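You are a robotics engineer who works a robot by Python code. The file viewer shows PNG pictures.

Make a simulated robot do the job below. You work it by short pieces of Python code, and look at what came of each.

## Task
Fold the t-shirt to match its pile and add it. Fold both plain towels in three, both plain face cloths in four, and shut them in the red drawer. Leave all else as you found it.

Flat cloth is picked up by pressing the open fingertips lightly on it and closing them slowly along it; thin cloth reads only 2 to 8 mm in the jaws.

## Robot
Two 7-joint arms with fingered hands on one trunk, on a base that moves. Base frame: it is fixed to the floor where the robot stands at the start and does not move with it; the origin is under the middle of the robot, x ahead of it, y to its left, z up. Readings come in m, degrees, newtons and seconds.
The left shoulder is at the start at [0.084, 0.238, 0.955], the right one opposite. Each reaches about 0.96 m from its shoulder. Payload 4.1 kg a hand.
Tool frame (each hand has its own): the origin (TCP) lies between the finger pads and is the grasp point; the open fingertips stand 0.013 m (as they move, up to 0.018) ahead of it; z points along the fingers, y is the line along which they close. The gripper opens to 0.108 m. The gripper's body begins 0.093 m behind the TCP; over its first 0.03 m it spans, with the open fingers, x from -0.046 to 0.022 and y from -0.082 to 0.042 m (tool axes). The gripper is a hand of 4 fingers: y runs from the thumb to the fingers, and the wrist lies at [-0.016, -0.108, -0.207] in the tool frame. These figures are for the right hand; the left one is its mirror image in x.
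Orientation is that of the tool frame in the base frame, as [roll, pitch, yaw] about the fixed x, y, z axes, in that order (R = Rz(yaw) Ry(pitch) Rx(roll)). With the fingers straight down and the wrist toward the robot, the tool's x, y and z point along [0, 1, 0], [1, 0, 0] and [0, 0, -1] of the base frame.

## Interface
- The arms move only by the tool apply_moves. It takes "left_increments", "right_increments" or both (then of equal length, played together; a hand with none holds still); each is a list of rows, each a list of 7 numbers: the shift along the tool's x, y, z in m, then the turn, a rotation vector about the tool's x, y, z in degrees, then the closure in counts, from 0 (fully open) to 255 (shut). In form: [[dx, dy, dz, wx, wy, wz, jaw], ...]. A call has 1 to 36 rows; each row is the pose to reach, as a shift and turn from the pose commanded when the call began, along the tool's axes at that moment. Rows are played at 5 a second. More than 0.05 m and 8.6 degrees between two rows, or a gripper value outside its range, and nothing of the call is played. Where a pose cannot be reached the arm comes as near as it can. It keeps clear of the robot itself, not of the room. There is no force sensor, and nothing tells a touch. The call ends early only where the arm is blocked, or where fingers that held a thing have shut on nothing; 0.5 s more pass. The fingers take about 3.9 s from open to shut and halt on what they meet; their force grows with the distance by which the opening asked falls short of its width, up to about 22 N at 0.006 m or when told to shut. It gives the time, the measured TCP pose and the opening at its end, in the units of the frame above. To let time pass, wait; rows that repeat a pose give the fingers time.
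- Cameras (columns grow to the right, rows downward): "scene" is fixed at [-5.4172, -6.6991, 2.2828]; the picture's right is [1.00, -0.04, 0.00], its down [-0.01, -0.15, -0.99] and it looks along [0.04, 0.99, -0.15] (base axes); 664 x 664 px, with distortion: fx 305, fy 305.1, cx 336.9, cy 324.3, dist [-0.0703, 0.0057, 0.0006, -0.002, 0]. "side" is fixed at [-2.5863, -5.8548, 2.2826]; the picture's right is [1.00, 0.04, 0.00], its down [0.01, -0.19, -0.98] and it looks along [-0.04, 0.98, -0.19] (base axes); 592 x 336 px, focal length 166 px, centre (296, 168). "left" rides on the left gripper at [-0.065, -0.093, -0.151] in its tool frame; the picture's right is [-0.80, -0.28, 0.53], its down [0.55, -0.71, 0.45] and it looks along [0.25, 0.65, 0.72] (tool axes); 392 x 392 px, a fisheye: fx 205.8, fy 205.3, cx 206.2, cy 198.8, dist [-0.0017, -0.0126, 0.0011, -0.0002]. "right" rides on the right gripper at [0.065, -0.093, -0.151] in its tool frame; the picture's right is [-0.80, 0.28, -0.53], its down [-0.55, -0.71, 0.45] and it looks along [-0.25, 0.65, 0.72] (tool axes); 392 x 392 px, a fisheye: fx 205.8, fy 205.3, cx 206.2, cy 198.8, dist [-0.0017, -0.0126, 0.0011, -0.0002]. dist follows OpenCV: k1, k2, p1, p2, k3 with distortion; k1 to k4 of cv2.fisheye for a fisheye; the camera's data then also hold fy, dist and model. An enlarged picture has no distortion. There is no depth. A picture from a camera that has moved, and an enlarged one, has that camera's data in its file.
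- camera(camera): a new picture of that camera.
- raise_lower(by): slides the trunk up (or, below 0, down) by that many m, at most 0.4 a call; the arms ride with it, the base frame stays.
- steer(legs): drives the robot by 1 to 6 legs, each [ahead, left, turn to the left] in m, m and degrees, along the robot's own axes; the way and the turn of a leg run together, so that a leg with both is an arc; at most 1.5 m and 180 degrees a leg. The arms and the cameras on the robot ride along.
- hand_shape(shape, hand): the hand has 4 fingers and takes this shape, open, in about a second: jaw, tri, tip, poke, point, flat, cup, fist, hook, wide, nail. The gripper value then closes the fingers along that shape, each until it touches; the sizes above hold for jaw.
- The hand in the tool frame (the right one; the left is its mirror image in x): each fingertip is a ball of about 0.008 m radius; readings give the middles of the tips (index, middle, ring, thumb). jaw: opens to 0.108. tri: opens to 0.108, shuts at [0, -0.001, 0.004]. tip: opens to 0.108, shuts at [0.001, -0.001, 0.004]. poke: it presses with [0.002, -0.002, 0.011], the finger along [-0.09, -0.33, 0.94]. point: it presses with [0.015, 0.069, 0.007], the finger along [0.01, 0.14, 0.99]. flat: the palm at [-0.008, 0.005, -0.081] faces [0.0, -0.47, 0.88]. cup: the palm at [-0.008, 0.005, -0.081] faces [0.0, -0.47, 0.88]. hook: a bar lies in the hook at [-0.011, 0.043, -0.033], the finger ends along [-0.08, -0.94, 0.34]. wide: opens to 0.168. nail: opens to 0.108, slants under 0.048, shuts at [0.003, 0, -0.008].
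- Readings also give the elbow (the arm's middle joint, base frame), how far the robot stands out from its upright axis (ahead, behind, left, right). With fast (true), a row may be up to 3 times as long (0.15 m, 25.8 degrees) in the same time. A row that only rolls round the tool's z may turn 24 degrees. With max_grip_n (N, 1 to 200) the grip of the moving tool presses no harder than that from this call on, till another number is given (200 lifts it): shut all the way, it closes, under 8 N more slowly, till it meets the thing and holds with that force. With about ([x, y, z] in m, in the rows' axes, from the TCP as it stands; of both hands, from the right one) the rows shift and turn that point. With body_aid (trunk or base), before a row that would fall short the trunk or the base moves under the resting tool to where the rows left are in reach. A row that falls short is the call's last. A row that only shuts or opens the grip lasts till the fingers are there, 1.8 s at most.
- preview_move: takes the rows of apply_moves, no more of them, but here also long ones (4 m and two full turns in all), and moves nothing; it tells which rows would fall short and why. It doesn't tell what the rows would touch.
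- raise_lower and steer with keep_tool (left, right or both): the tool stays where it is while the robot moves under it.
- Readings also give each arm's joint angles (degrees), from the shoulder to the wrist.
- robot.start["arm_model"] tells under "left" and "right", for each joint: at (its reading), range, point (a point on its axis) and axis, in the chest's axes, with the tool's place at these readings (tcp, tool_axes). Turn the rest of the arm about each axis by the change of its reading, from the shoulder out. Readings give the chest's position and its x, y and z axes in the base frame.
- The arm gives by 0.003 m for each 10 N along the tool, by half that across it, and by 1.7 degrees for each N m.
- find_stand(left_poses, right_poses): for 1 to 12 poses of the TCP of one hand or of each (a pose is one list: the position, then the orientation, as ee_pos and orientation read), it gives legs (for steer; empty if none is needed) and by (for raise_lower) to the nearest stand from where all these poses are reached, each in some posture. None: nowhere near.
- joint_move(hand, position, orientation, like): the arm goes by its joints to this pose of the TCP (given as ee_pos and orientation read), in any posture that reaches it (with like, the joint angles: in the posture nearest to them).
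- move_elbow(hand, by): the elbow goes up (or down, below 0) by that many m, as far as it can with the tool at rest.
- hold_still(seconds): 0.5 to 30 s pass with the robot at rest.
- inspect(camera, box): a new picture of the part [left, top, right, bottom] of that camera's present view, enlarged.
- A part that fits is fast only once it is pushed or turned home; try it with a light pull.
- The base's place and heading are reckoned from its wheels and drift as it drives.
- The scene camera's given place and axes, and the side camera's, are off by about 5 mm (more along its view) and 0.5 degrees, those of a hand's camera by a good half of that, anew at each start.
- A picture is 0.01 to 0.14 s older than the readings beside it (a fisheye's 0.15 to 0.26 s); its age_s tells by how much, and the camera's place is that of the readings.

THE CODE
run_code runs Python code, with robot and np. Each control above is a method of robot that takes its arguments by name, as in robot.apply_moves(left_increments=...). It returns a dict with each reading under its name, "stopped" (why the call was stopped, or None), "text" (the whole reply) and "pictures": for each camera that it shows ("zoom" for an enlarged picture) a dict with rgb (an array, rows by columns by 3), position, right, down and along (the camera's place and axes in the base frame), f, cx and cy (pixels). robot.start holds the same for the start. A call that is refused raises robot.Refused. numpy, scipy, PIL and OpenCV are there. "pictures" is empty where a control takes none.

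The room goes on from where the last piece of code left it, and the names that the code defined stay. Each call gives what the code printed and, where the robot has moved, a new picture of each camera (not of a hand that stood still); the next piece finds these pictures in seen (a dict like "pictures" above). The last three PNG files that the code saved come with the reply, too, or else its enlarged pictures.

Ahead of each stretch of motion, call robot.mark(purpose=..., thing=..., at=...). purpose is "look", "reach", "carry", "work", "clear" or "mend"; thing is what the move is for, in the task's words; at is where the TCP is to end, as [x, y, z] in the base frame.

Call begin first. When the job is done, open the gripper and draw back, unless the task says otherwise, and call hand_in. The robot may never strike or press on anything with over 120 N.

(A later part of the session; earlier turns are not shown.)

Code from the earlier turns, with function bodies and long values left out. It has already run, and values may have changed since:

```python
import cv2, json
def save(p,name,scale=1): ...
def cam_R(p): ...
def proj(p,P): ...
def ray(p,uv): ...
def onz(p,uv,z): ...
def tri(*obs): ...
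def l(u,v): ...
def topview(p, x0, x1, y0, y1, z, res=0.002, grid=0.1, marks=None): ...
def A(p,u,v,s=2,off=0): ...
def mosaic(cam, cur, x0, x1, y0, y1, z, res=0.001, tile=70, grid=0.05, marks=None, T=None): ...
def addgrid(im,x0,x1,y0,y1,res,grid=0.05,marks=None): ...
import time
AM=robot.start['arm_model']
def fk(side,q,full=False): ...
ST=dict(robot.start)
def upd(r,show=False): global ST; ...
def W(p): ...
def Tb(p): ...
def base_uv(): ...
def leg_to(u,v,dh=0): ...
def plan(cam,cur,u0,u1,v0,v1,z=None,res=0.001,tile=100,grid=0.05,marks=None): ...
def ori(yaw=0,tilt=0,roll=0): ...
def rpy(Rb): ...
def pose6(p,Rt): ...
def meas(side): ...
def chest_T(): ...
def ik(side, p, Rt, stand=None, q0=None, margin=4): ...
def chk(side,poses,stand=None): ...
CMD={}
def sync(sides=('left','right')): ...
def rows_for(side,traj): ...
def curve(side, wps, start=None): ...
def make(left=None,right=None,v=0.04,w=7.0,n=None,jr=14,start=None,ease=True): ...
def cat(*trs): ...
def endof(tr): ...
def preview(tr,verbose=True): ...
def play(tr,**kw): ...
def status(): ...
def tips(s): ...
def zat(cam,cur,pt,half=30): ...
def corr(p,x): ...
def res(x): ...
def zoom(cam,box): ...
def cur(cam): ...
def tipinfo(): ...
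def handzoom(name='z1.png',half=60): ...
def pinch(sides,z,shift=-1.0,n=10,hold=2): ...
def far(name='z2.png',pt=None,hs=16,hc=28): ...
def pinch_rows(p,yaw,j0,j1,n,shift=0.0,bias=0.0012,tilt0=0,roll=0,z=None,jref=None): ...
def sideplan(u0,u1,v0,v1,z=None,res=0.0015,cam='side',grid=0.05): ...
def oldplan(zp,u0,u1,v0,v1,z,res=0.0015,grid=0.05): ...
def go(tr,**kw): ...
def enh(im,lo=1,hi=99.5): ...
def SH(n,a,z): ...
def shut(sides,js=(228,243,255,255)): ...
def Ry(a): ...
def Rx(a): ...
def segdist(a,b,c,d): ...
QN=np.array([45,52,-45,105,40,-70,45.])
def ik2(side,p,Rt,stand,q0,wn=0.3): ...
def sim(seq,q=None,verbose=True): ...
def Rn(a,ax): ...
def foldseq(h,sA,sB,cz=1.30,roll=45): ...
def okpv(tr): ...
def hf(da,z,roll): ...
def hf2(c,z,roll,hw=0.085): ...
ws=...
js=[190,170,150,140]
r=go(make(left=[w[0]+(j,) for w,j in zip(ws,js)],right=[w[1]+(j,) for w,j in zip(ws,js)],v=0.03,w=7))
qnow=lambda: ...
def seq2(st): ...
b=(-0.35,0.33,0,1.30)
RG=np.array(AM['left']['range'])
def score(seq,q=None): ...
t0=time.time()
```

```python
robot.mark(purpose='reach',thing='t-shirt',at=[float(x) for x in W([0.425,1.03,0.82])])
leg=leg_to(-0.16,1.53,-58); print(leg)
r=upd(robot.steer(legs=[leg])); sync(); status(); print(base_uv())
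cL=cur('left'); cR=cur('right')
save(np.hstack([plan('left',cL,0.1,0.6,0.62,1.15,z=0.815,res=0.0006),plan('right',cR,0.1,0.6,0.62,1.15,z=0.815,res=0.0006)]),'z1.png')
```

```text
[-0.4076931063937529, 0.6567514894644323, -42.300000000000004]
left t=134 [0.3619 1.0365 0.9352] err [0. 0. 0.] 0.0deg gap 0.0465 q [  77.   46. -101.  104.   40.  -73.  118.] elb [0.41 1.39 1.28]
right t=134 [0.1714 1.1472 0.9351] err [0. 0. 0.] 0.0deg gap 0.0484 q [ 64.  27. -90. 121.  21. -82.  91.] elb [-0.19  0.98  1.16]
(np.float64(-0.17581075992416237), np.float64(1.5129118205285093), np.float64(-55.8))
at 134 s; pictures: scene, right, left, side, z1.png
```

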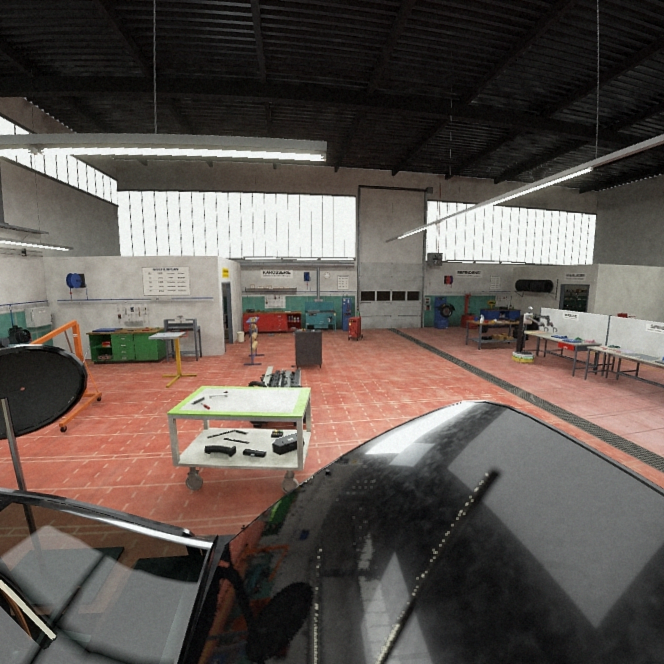

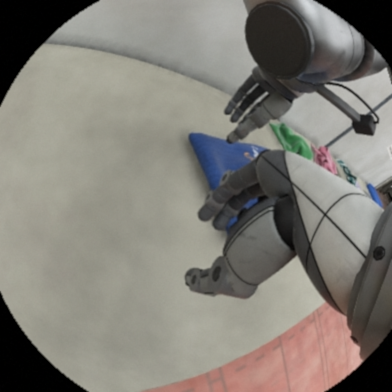

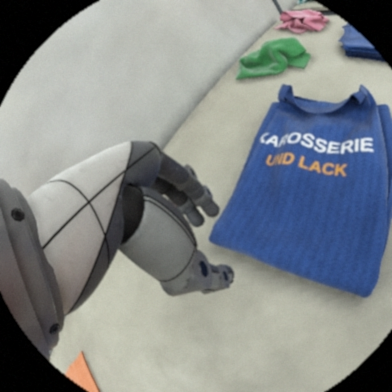

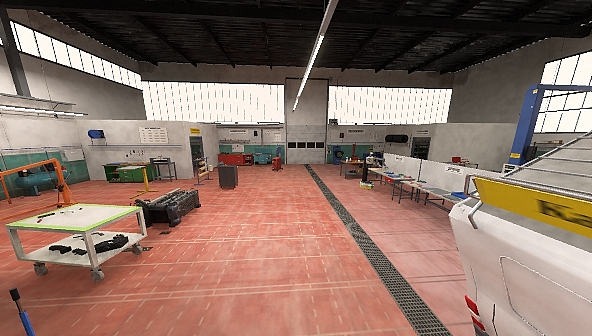

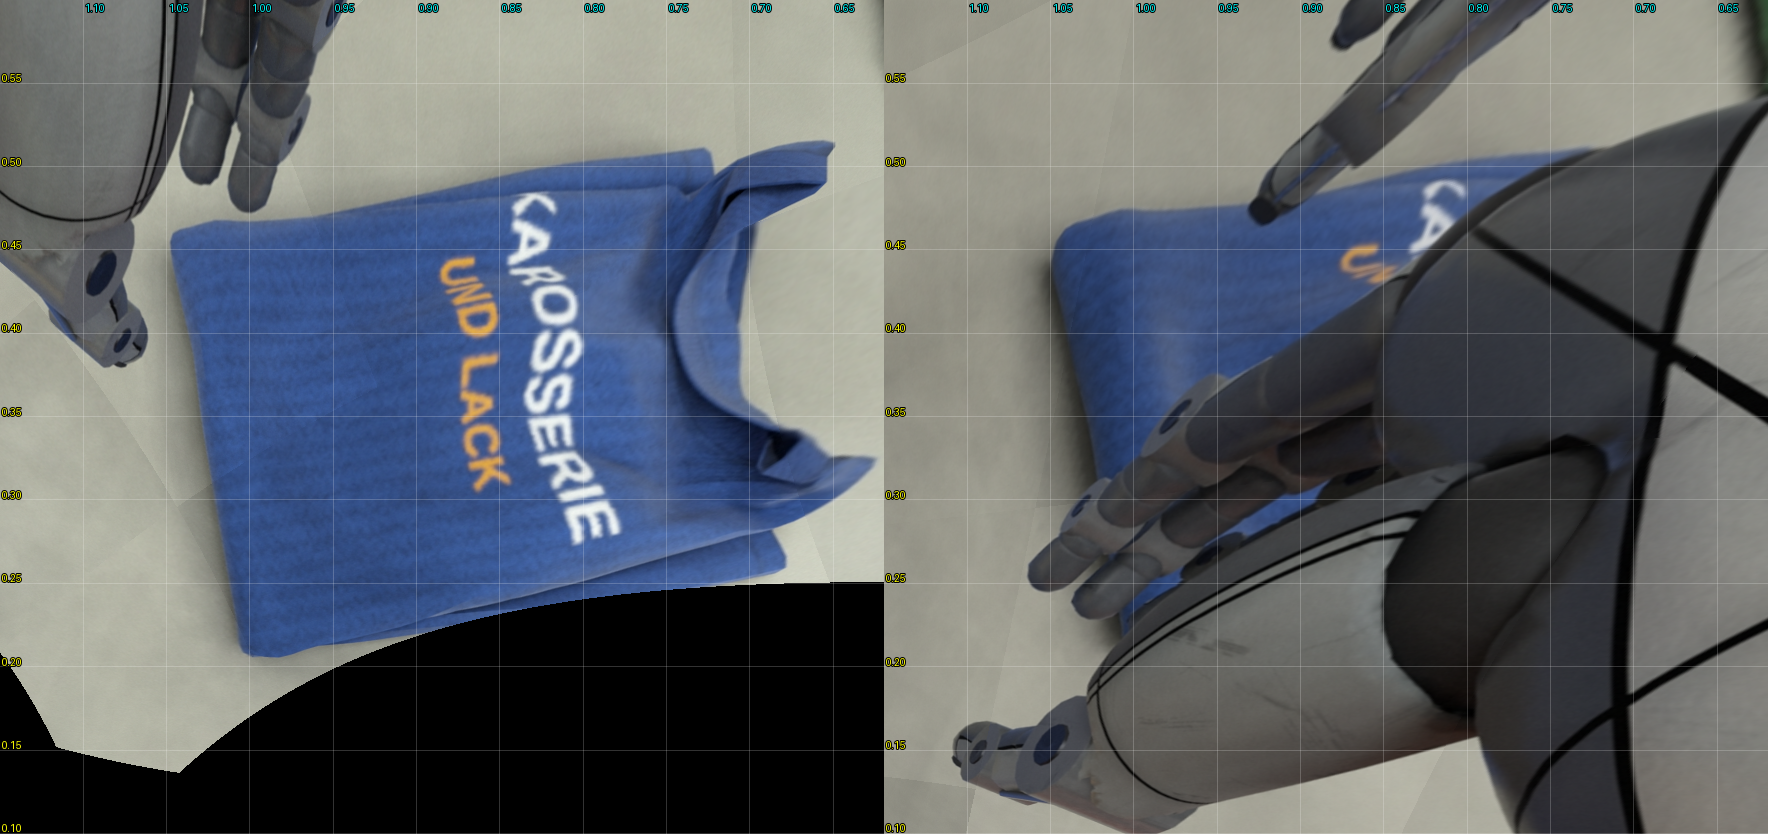

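```python
def tilted(F,yaw,tilt,j,zthumb=0.801):
    # TCP pose with the fingertips over F (xy) and the thumb's underside at zthumb
    h=0.108*(1-j/255)/2+0.008; R_=ori(yaw,tilt)
    f=R_@[0,h,0.0038]; t=R_@[0,-h,0.0027]
    return (np.array([F[0]-f[0],F[1]-f[1],zthumb+0.008-t[2]]),R_,j)
def dirv(yaw): return np.array([np.cos(np.radians(yaw)),np.sin(np.radians(yaw)),0])
yl,yr=-86,-72
FL=np.array([0.431,1.043,0])+0.042*dirv(yl); FR=np.array([0.233,1.008,0])+0.042*dirv(yr)
def up(x,dz): return (x[0]+[0,0,dz],)+tuple(x[1:])
aL=tilted(FL,yl,9,130); aR=tilted(FR,yr,9,130)
t1=make(left=[up(aL,0.07),up(aL,0.03),aL],right=[up(aR,0.07),up(aR,0.03),aR],v=0.03)
js=np.linspace(130,205,10)[1:]; tl=np.linspace(9,21,10)[1:]
t2={'left':[tilted(FL,yl,t,j,0.8003) for t,j in zip(tl,js)],'right':[tilted(FR,yr,t,j,0.8003) for t,j in zip(tl,js)]}
r=go(cat(t1,t2))
if r: tipinfo(); handzoom(half=60); far(pt=[0.33,0.95,0.88])
```

```text
left t=140 [0.4328 1.0203 0.818 ] err [0.0002 0.0005 0.0005] 0.2deg gap 0.0166 q [ 41.  46. -71.  71.  -4.  -5.  73.] elb [0.39 1.51 1.1 ]
right t=140 [0.2398 0.9853 0.818 ] err [-0.0004 -0.0005  0.0005] 0.2deg gap 0.0164 q [ 56.  11. -95.  75.   2. -85. 118.] elb [-0.14  1.05  1.08]
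left tips z [0.811  0.8123 0.8149 0.8028] tool [ 0.0149  0.0046  0.0172  0.0041  0.0117 -0.0007 -0.0135  0.0026]
right tips z [0.8119 0.8127 0.8136 0.802 ] tool [ 0.0156  0.0039  0.0179  0.0039  0.0119  0.0006 -0.0137  0.0034]
at 140 s; pictures: scene, right, left, side, z1.png, z2.png
```

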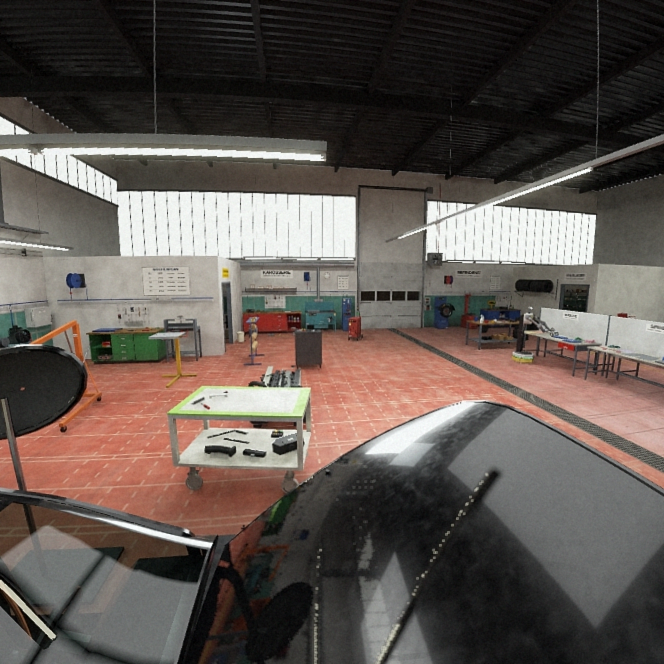

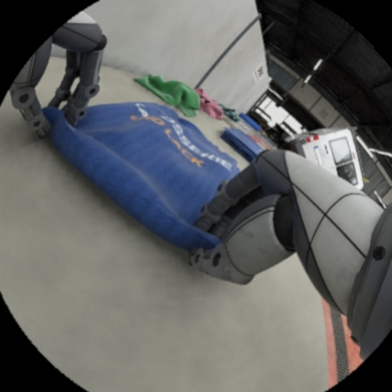

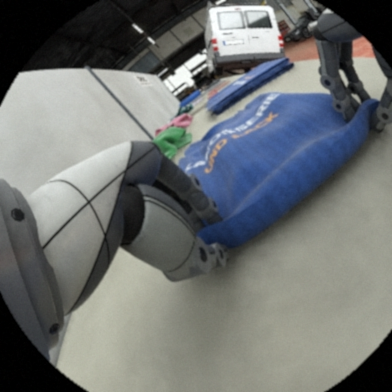

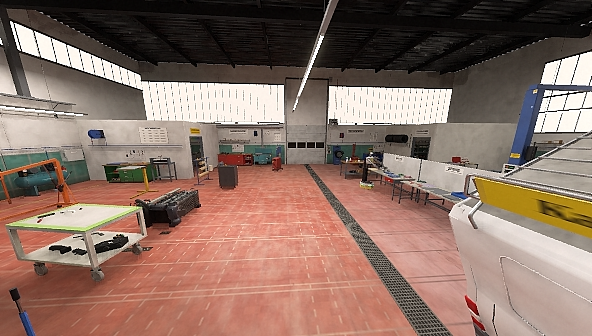

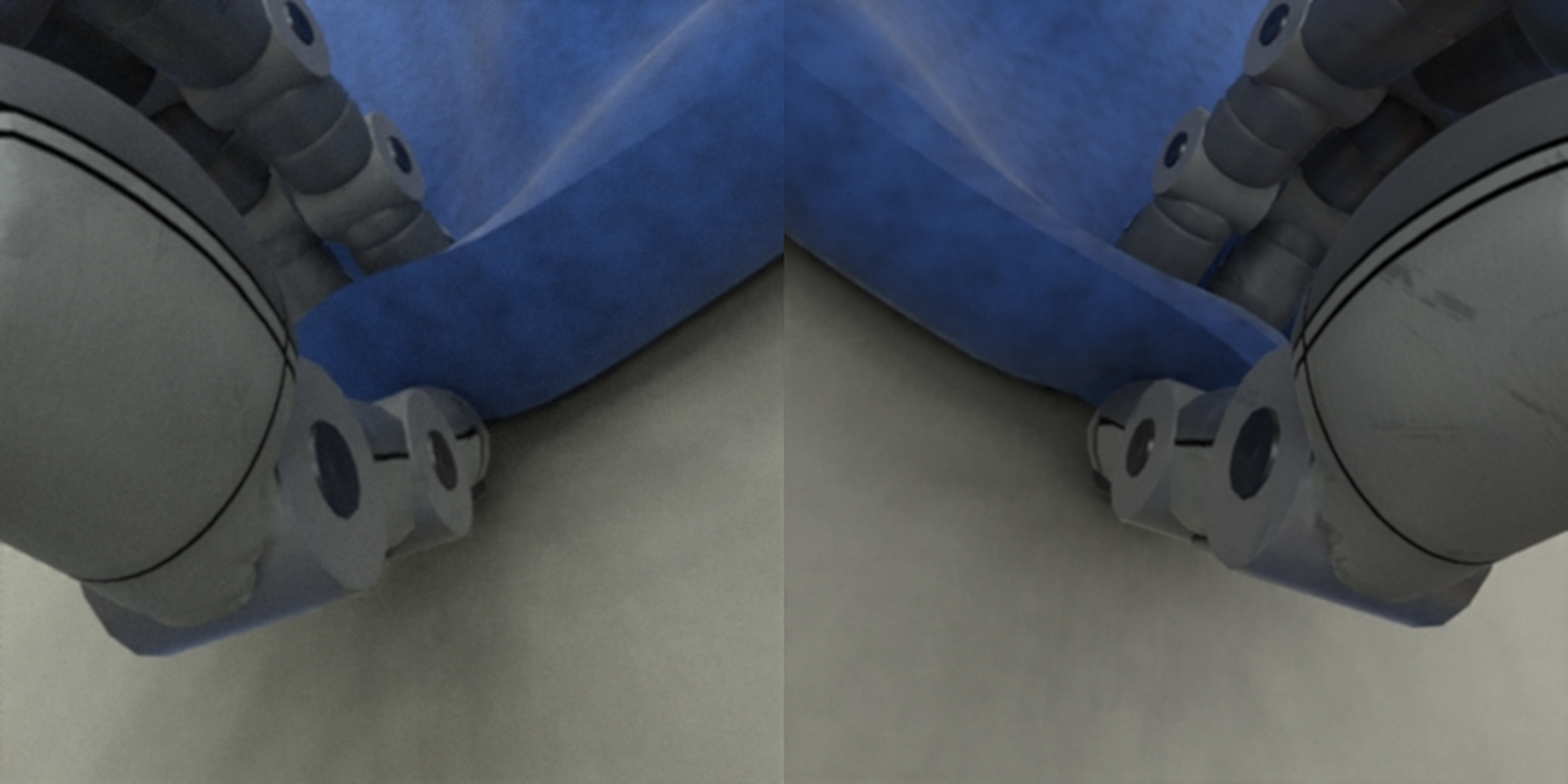

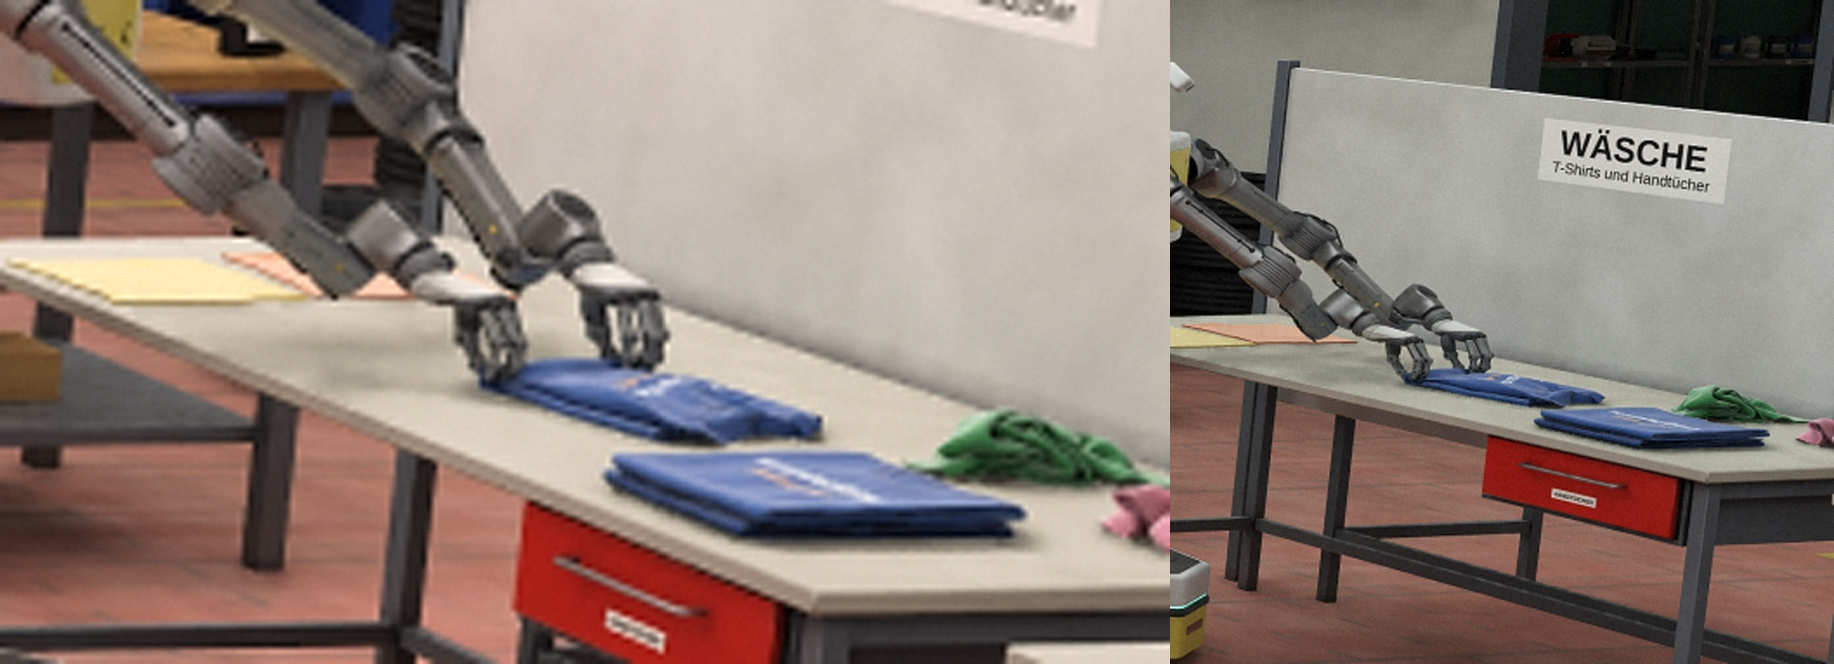

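```python
robot.mark(purpose='carry',thing='t-shirt',at=[float(x) for x in W([0.07,0.33,0.87])])
t0=shut(('left','right'),js=(218,232,246,255,255))
c0=(CMD['left'][0]+CMD['right'][0])/2; HW=np.linalg.norm(CMD['left'][0]-CMD['right'][0])/2; print(c0,HW)
def pair(c,yaw,tilt,hw=None,toe=7,j=None):
    hw=HW if hw is None else hw; l=dirv(yaw+90); c=np.array(c,float)
    return (c+l*hw,ori(yaw-toe,tilt),j),(c-l*hw,ori(yaw+toe,tilt),j)
def two(ws,**kw): return make(left=[w[0] for w in ws],right=[w[1] for w in ws],**kw)
bu,bv,bh=base_uv(); top=np.array([bu,bv,0])+0.70*dirv(bh)+[0,0,1.25]
ws=[pair(c0+[0,0,0.03],-79.7,19),pair([0.335,0.965,0.97],-79,8),pair([0.30,0.94,1.13],-72,8),pair(top,bh,12)]
r=go(cat(t0,two(ws,start=endof(t0),v=0.033)))
if r: far(pt=[0.25,0.95,1.05],hs=22,hc=32); handzoom(half=120)
```

```text
[0.3364 1.0028 0.8175] 0.09769756547739475
left t=146 [0.2978 0.9888 1.2504] err [-0.0006 -0.0001  0.0004] 0.3deg gap 0.0062 q [ 125.   56. -121.  116.   56.  -45.  100.] elb [0.35 1.44 1.56]
right t=146 [0.1355 0.8784 1.2499] err [-0.0014 -0.0006 -0.0001] 0.4deg gap 0.006 q [ 78.  52. -58. 116.  49. -84.  72.] elb [-0.3   0.92  1.33]
at 148 s; pictures: scene, right, left, side, z2.png, z1.png
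```

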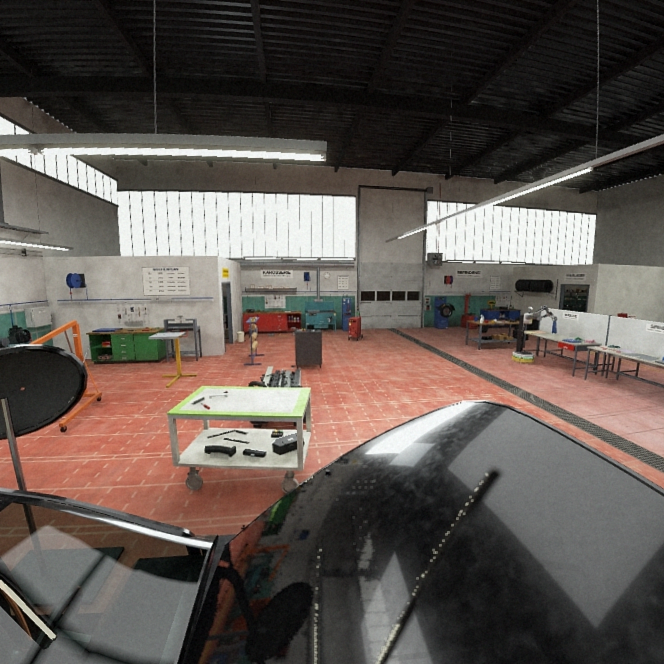

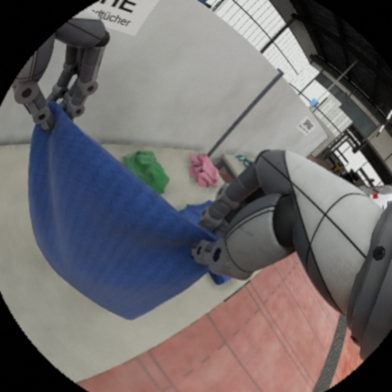

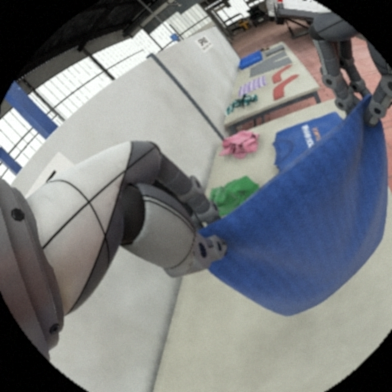

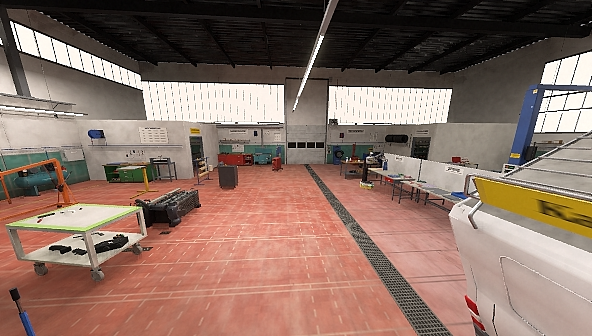

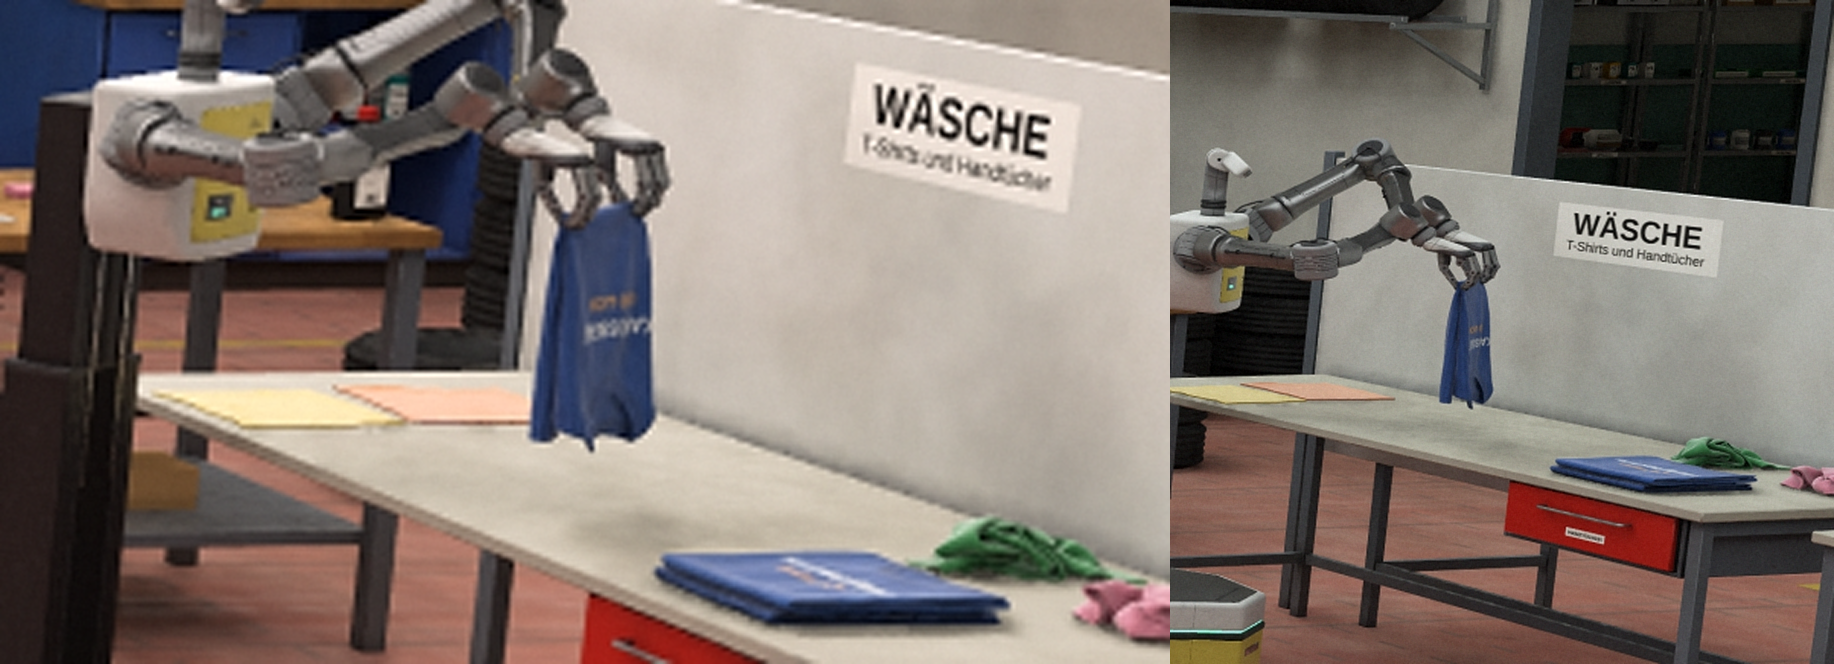

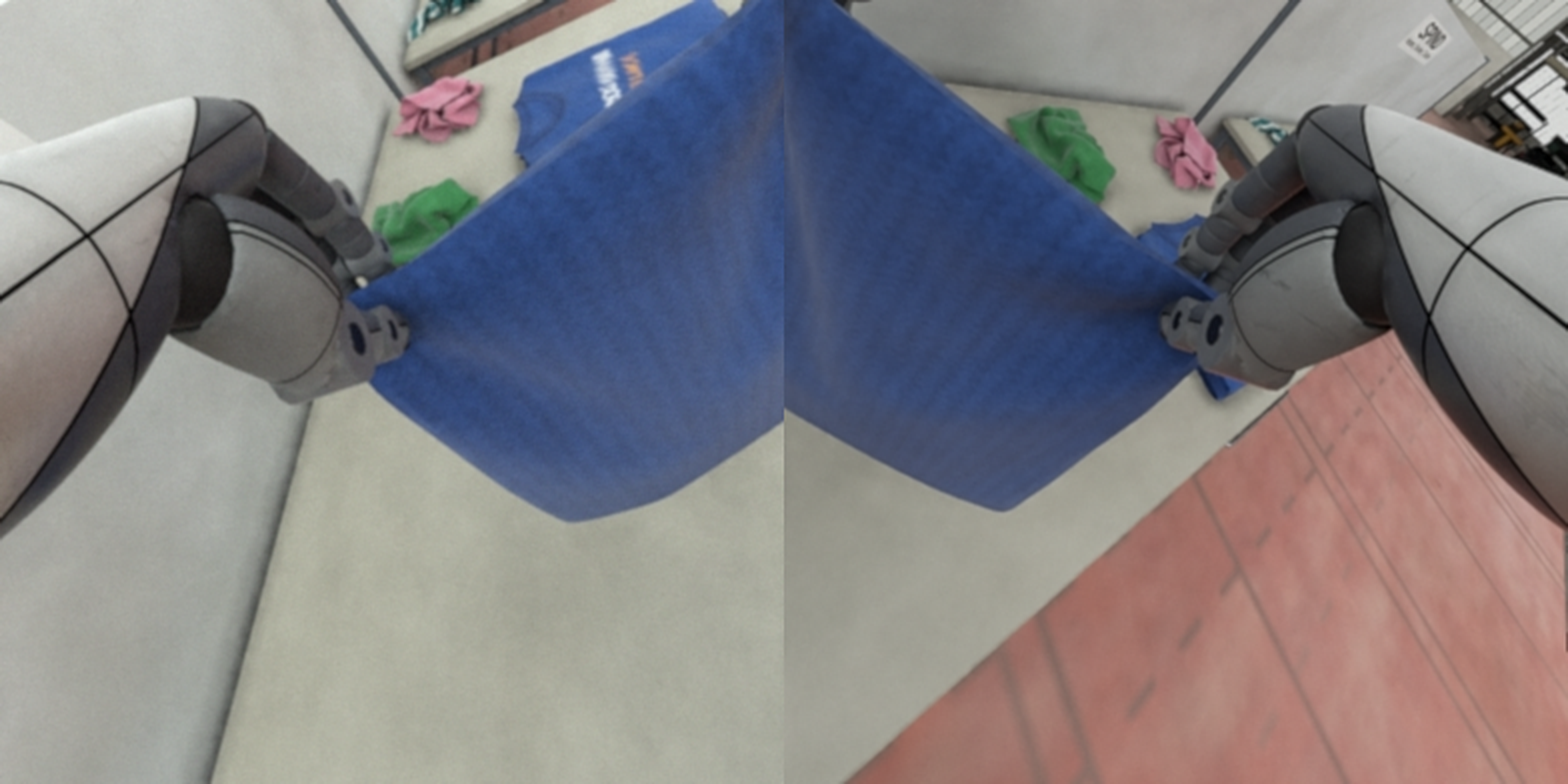

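```python
leg=leg_to(-0.35,0.325,1); print(leg)
r=upd(robot.steer(legs=[leg])); sync(); status(); print(base_uv())
cL=cur('left'); cR=cur('right')
save(np.hstack([plan('left',cL,-0.05,0.5,0.05,0.65,z=0.843,res=0.0008),plan('right',cR,-0.05,0.5,0.05,0.65,z=0.843,res=0.0008)]),'z1.png')
a_,b_=far(pt=[0.25,0.33,1.03],hs=26,hc=28)
```

```text
[0.40855432664514124, -1.1826445555678728, 56.800000000000004]
left t=155 [0.3486 0.406  1.2501] err [0. 0. 0.] 0.0deg gap 0.0062 q [ 124.   56. -121.  117.   55.  -45.  100.] elb [0.01 0.7  1.56]
right t=155 [0.3462 0.2093 1.2496] err [0. 0. 0.] 0.0deg gap 0.006 q [ 78.  52. -58. 116.  49. -84.  72.] elb [ 0.06 -0.12  1.33]
(np.float64(-0.35360008661557374), np.float64(0.3167550769055782), np.float64(-0.7000000000000002))
at 155 s; pictures: scene, right, left, side, z1.png, z2.png
```

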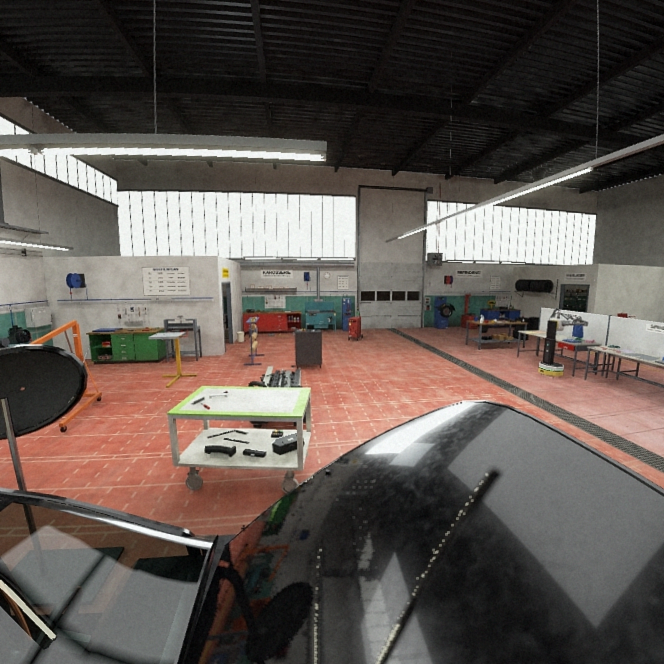

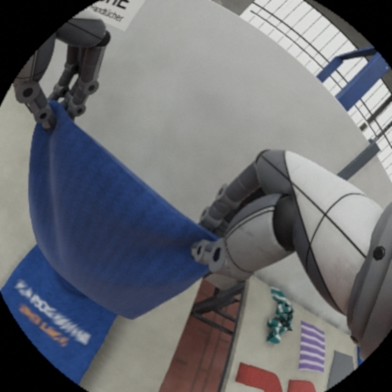

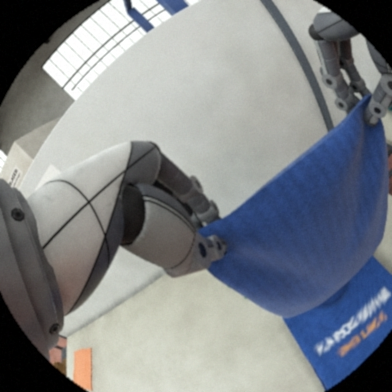

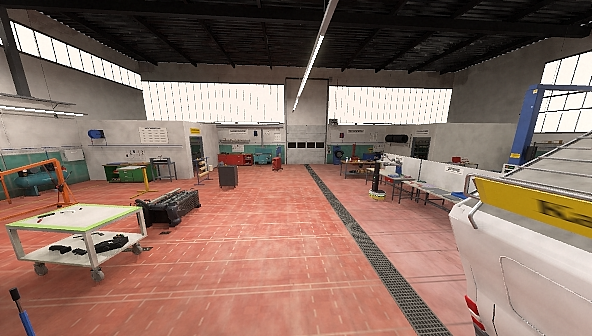

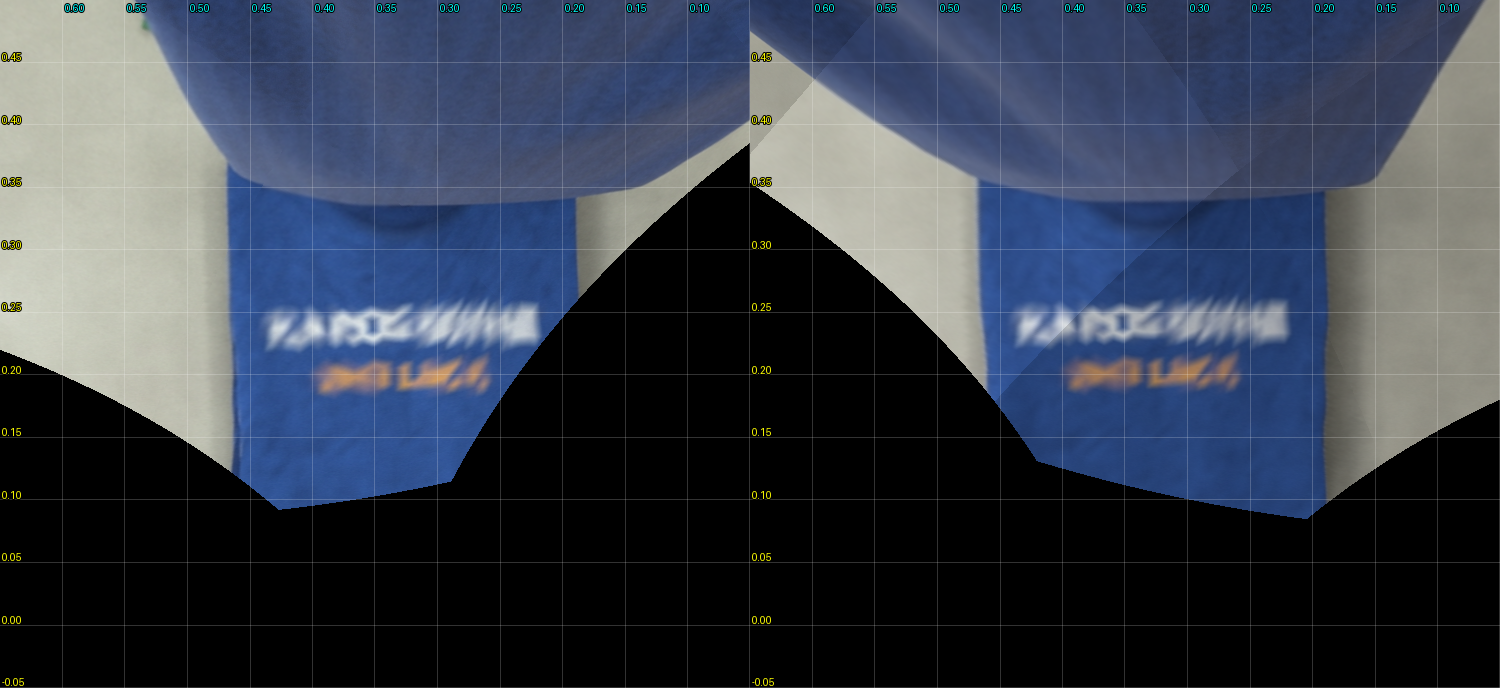

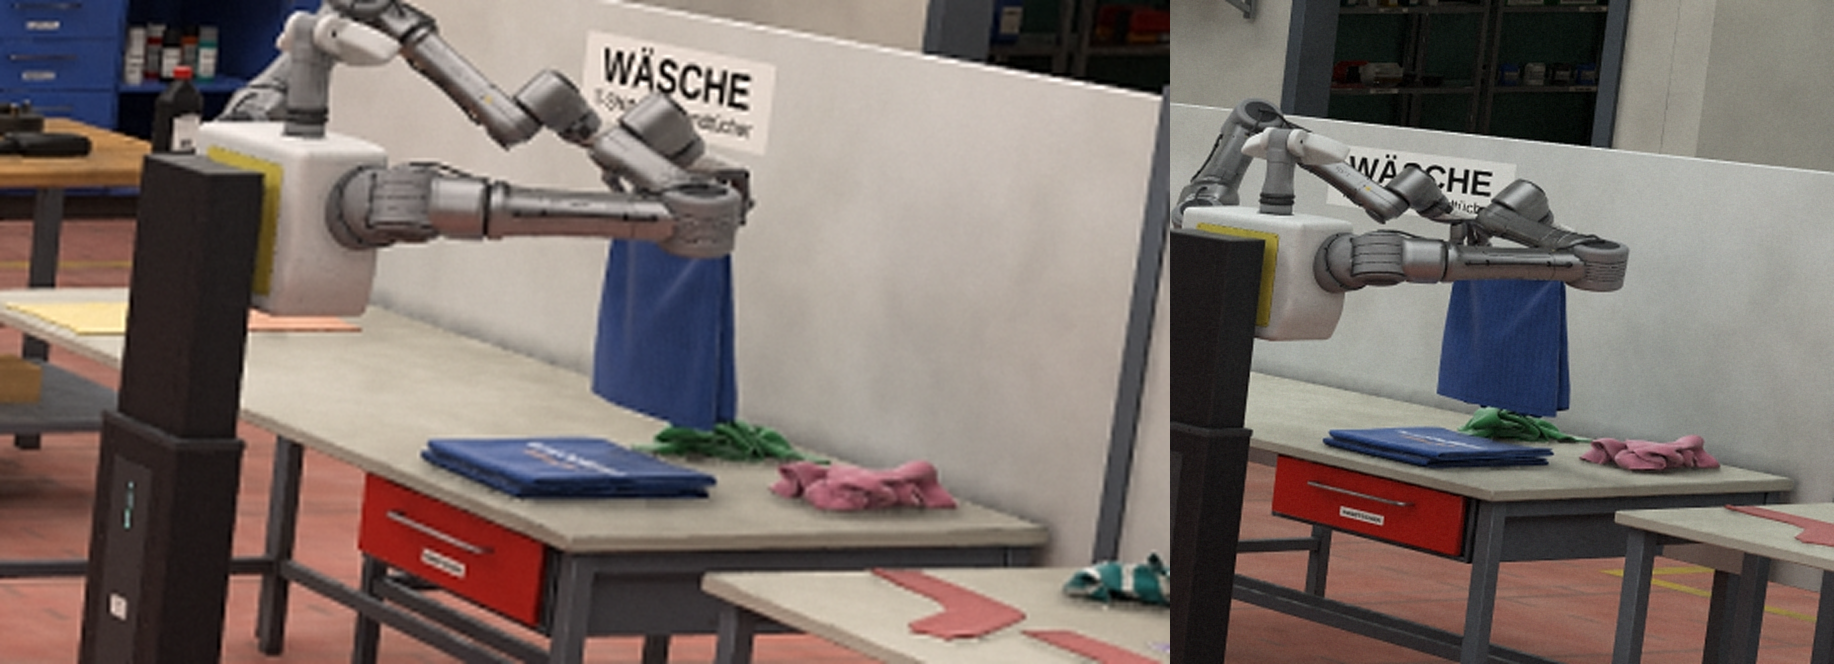

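```python
pts=[(0.405,1.215),(0.42,1.168),(0.355,1.128),(0.27,1.058),(0.18,0.975),(0.108,0.897),(0.082,0.868)]
vs=[0.324,0.333,0.332,0.330,0.329,0.328,0.327]; tl=[12,12,13,15,17,20,21]
ws=[pair([u,v,z],1.0,t) for (u,z),v,t in zip(pts,vs,tl)]
r=go(two(ws,v=0.024))
if r:
    far(pt=[0.25,0.33,0.92],hs=20,hc=22)
    cL=cur('left'); cR=cur('right')
    save(np.hstack([cv2.resize(c['rgb'],None,fx=2,fy=2,interpolation=cv2.INTER_CUBIC) for c in (cL,cR)]),'z1.png')
```

```text
left t=162 [0.0799 0.4247 0.8677] err [-0.0004  0.     -0.0003] 0.2deg gap 0.0052 q [  55.   43. -122.  130.  -25.  -97.  124.] elb [0.02 0.75 1.14]
right t=162 [0.0833 0.2295 0.8685] err [-0.0004  0.0001  0.0005] 0.2deg gap 0.006 q [ 30.  42. -93. 127. -32. -85.  97.] elb [-0.1  -0.15  1.04]
at 164 s; pictures: scene, right, left, side, z2.png, z1.png
```

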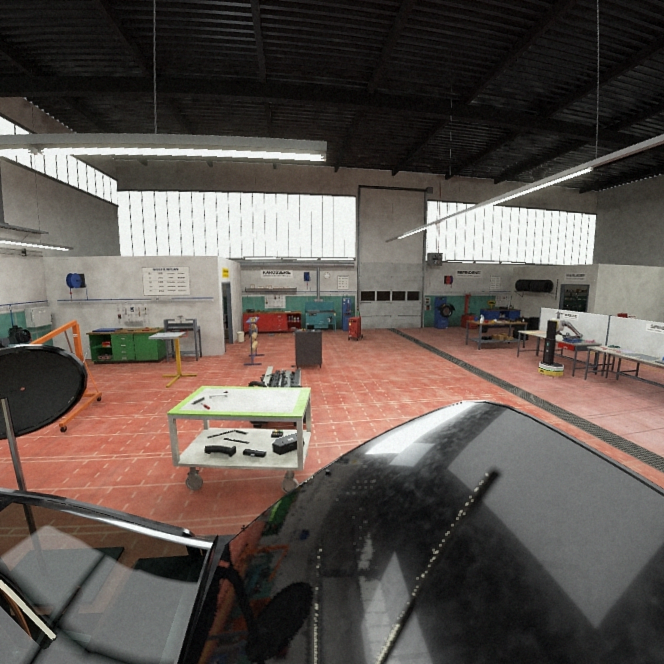

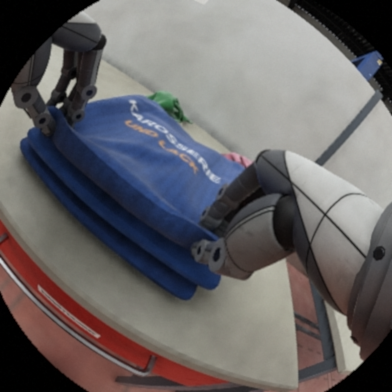

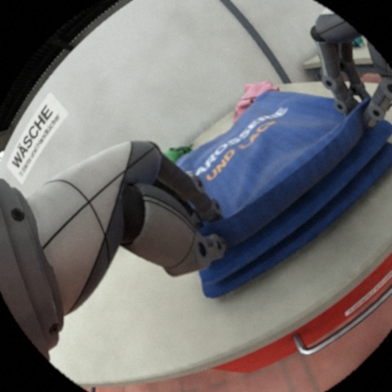

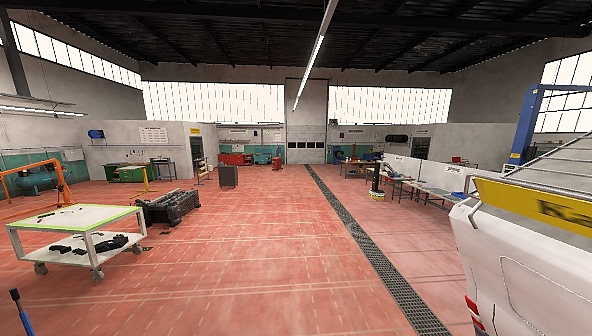

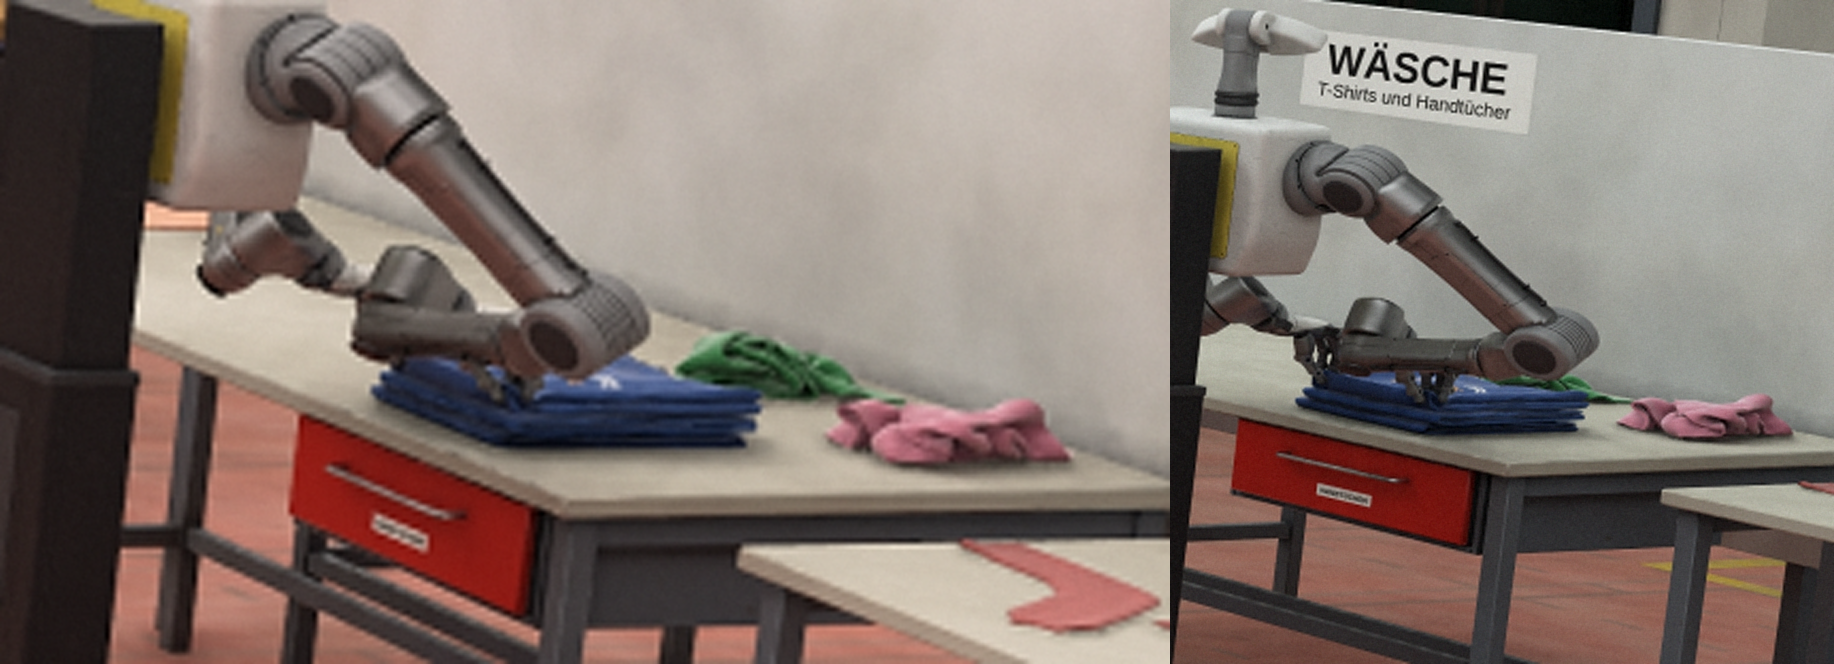

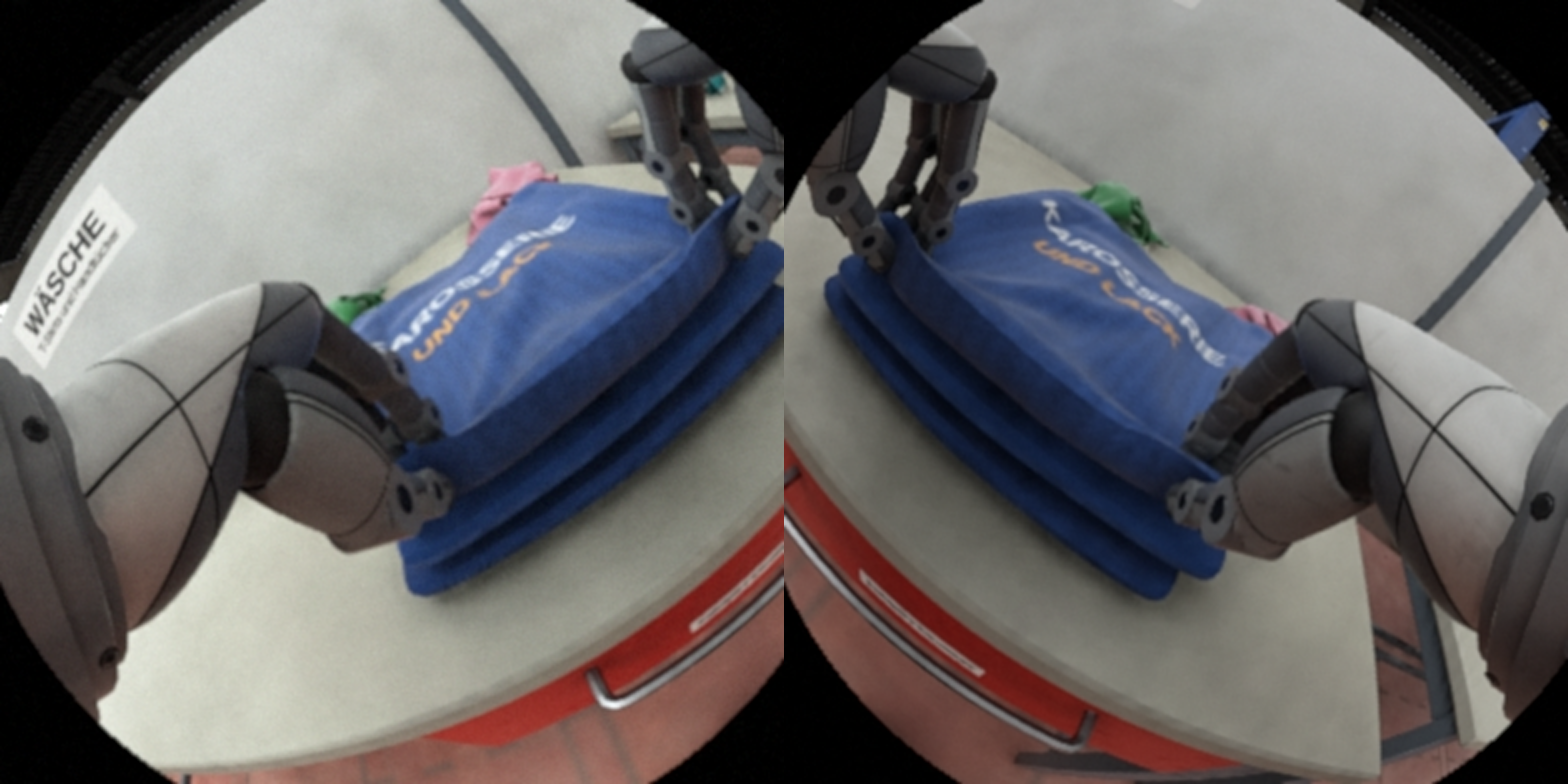

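```python
robot.mark(purpose='clear',thing='t-shirt',at=[float(x) for x in W([0.27,0.33,1.08])])
ws=[pair([0.072,0.327,0.871],1,12,j=190),pair([0.066,0.327,0.882],1,6,j=160),pair([0.085,0.327,0.94],1,0,hw=0.11,j=150),pair([0.27,0.33,1.08],0,-8,hw=0.17,j=150)]
r=go(two(ws,v=0.04))
if r:
    cL=cur('left'); cR=cur('right')
    save(np.hstack([plan('left',cL,0.0,0.5,0.1,0.58,z=0.87,res=0.0007),plan('right',cR,0.0,0.5,0.1,0.58,z=0.87,res=0.0007)]),'z1.png')
    save(np.hstack([plan('left',cL,0.42,0.86,0.0,0.68,z=0.81,res=0.0008,tile=70),plan('right',cR,0.42,0.86,0.0,0.68,z=0.81,res=0.0008,tile=70)]),'z3.png')
    far(pt=[0.25,0.33,0.87],hs=14,hc=20)
```

```text
left t=168 [0.2699 0.4999 1.08  ] err [-0.0001 -0.0001  0.    ] 0.2deg gap 0.0429 q [ 110.   63. -125.  123.   58.  -43.   92.] elb [0.02 0.76 1.48]
right t=168 [0.2694 0.1602 1.0802] err [-0.0006  0.0002  0.0002] 0.2deg gap 0.0416 q [ 62.  54. -58. 122.  54. -86.  69.] elb [ 0.02 -0.16  1.24]
at 168 s; pictures: scene, right, left, side, z1.png, z3.png, z2.png
```

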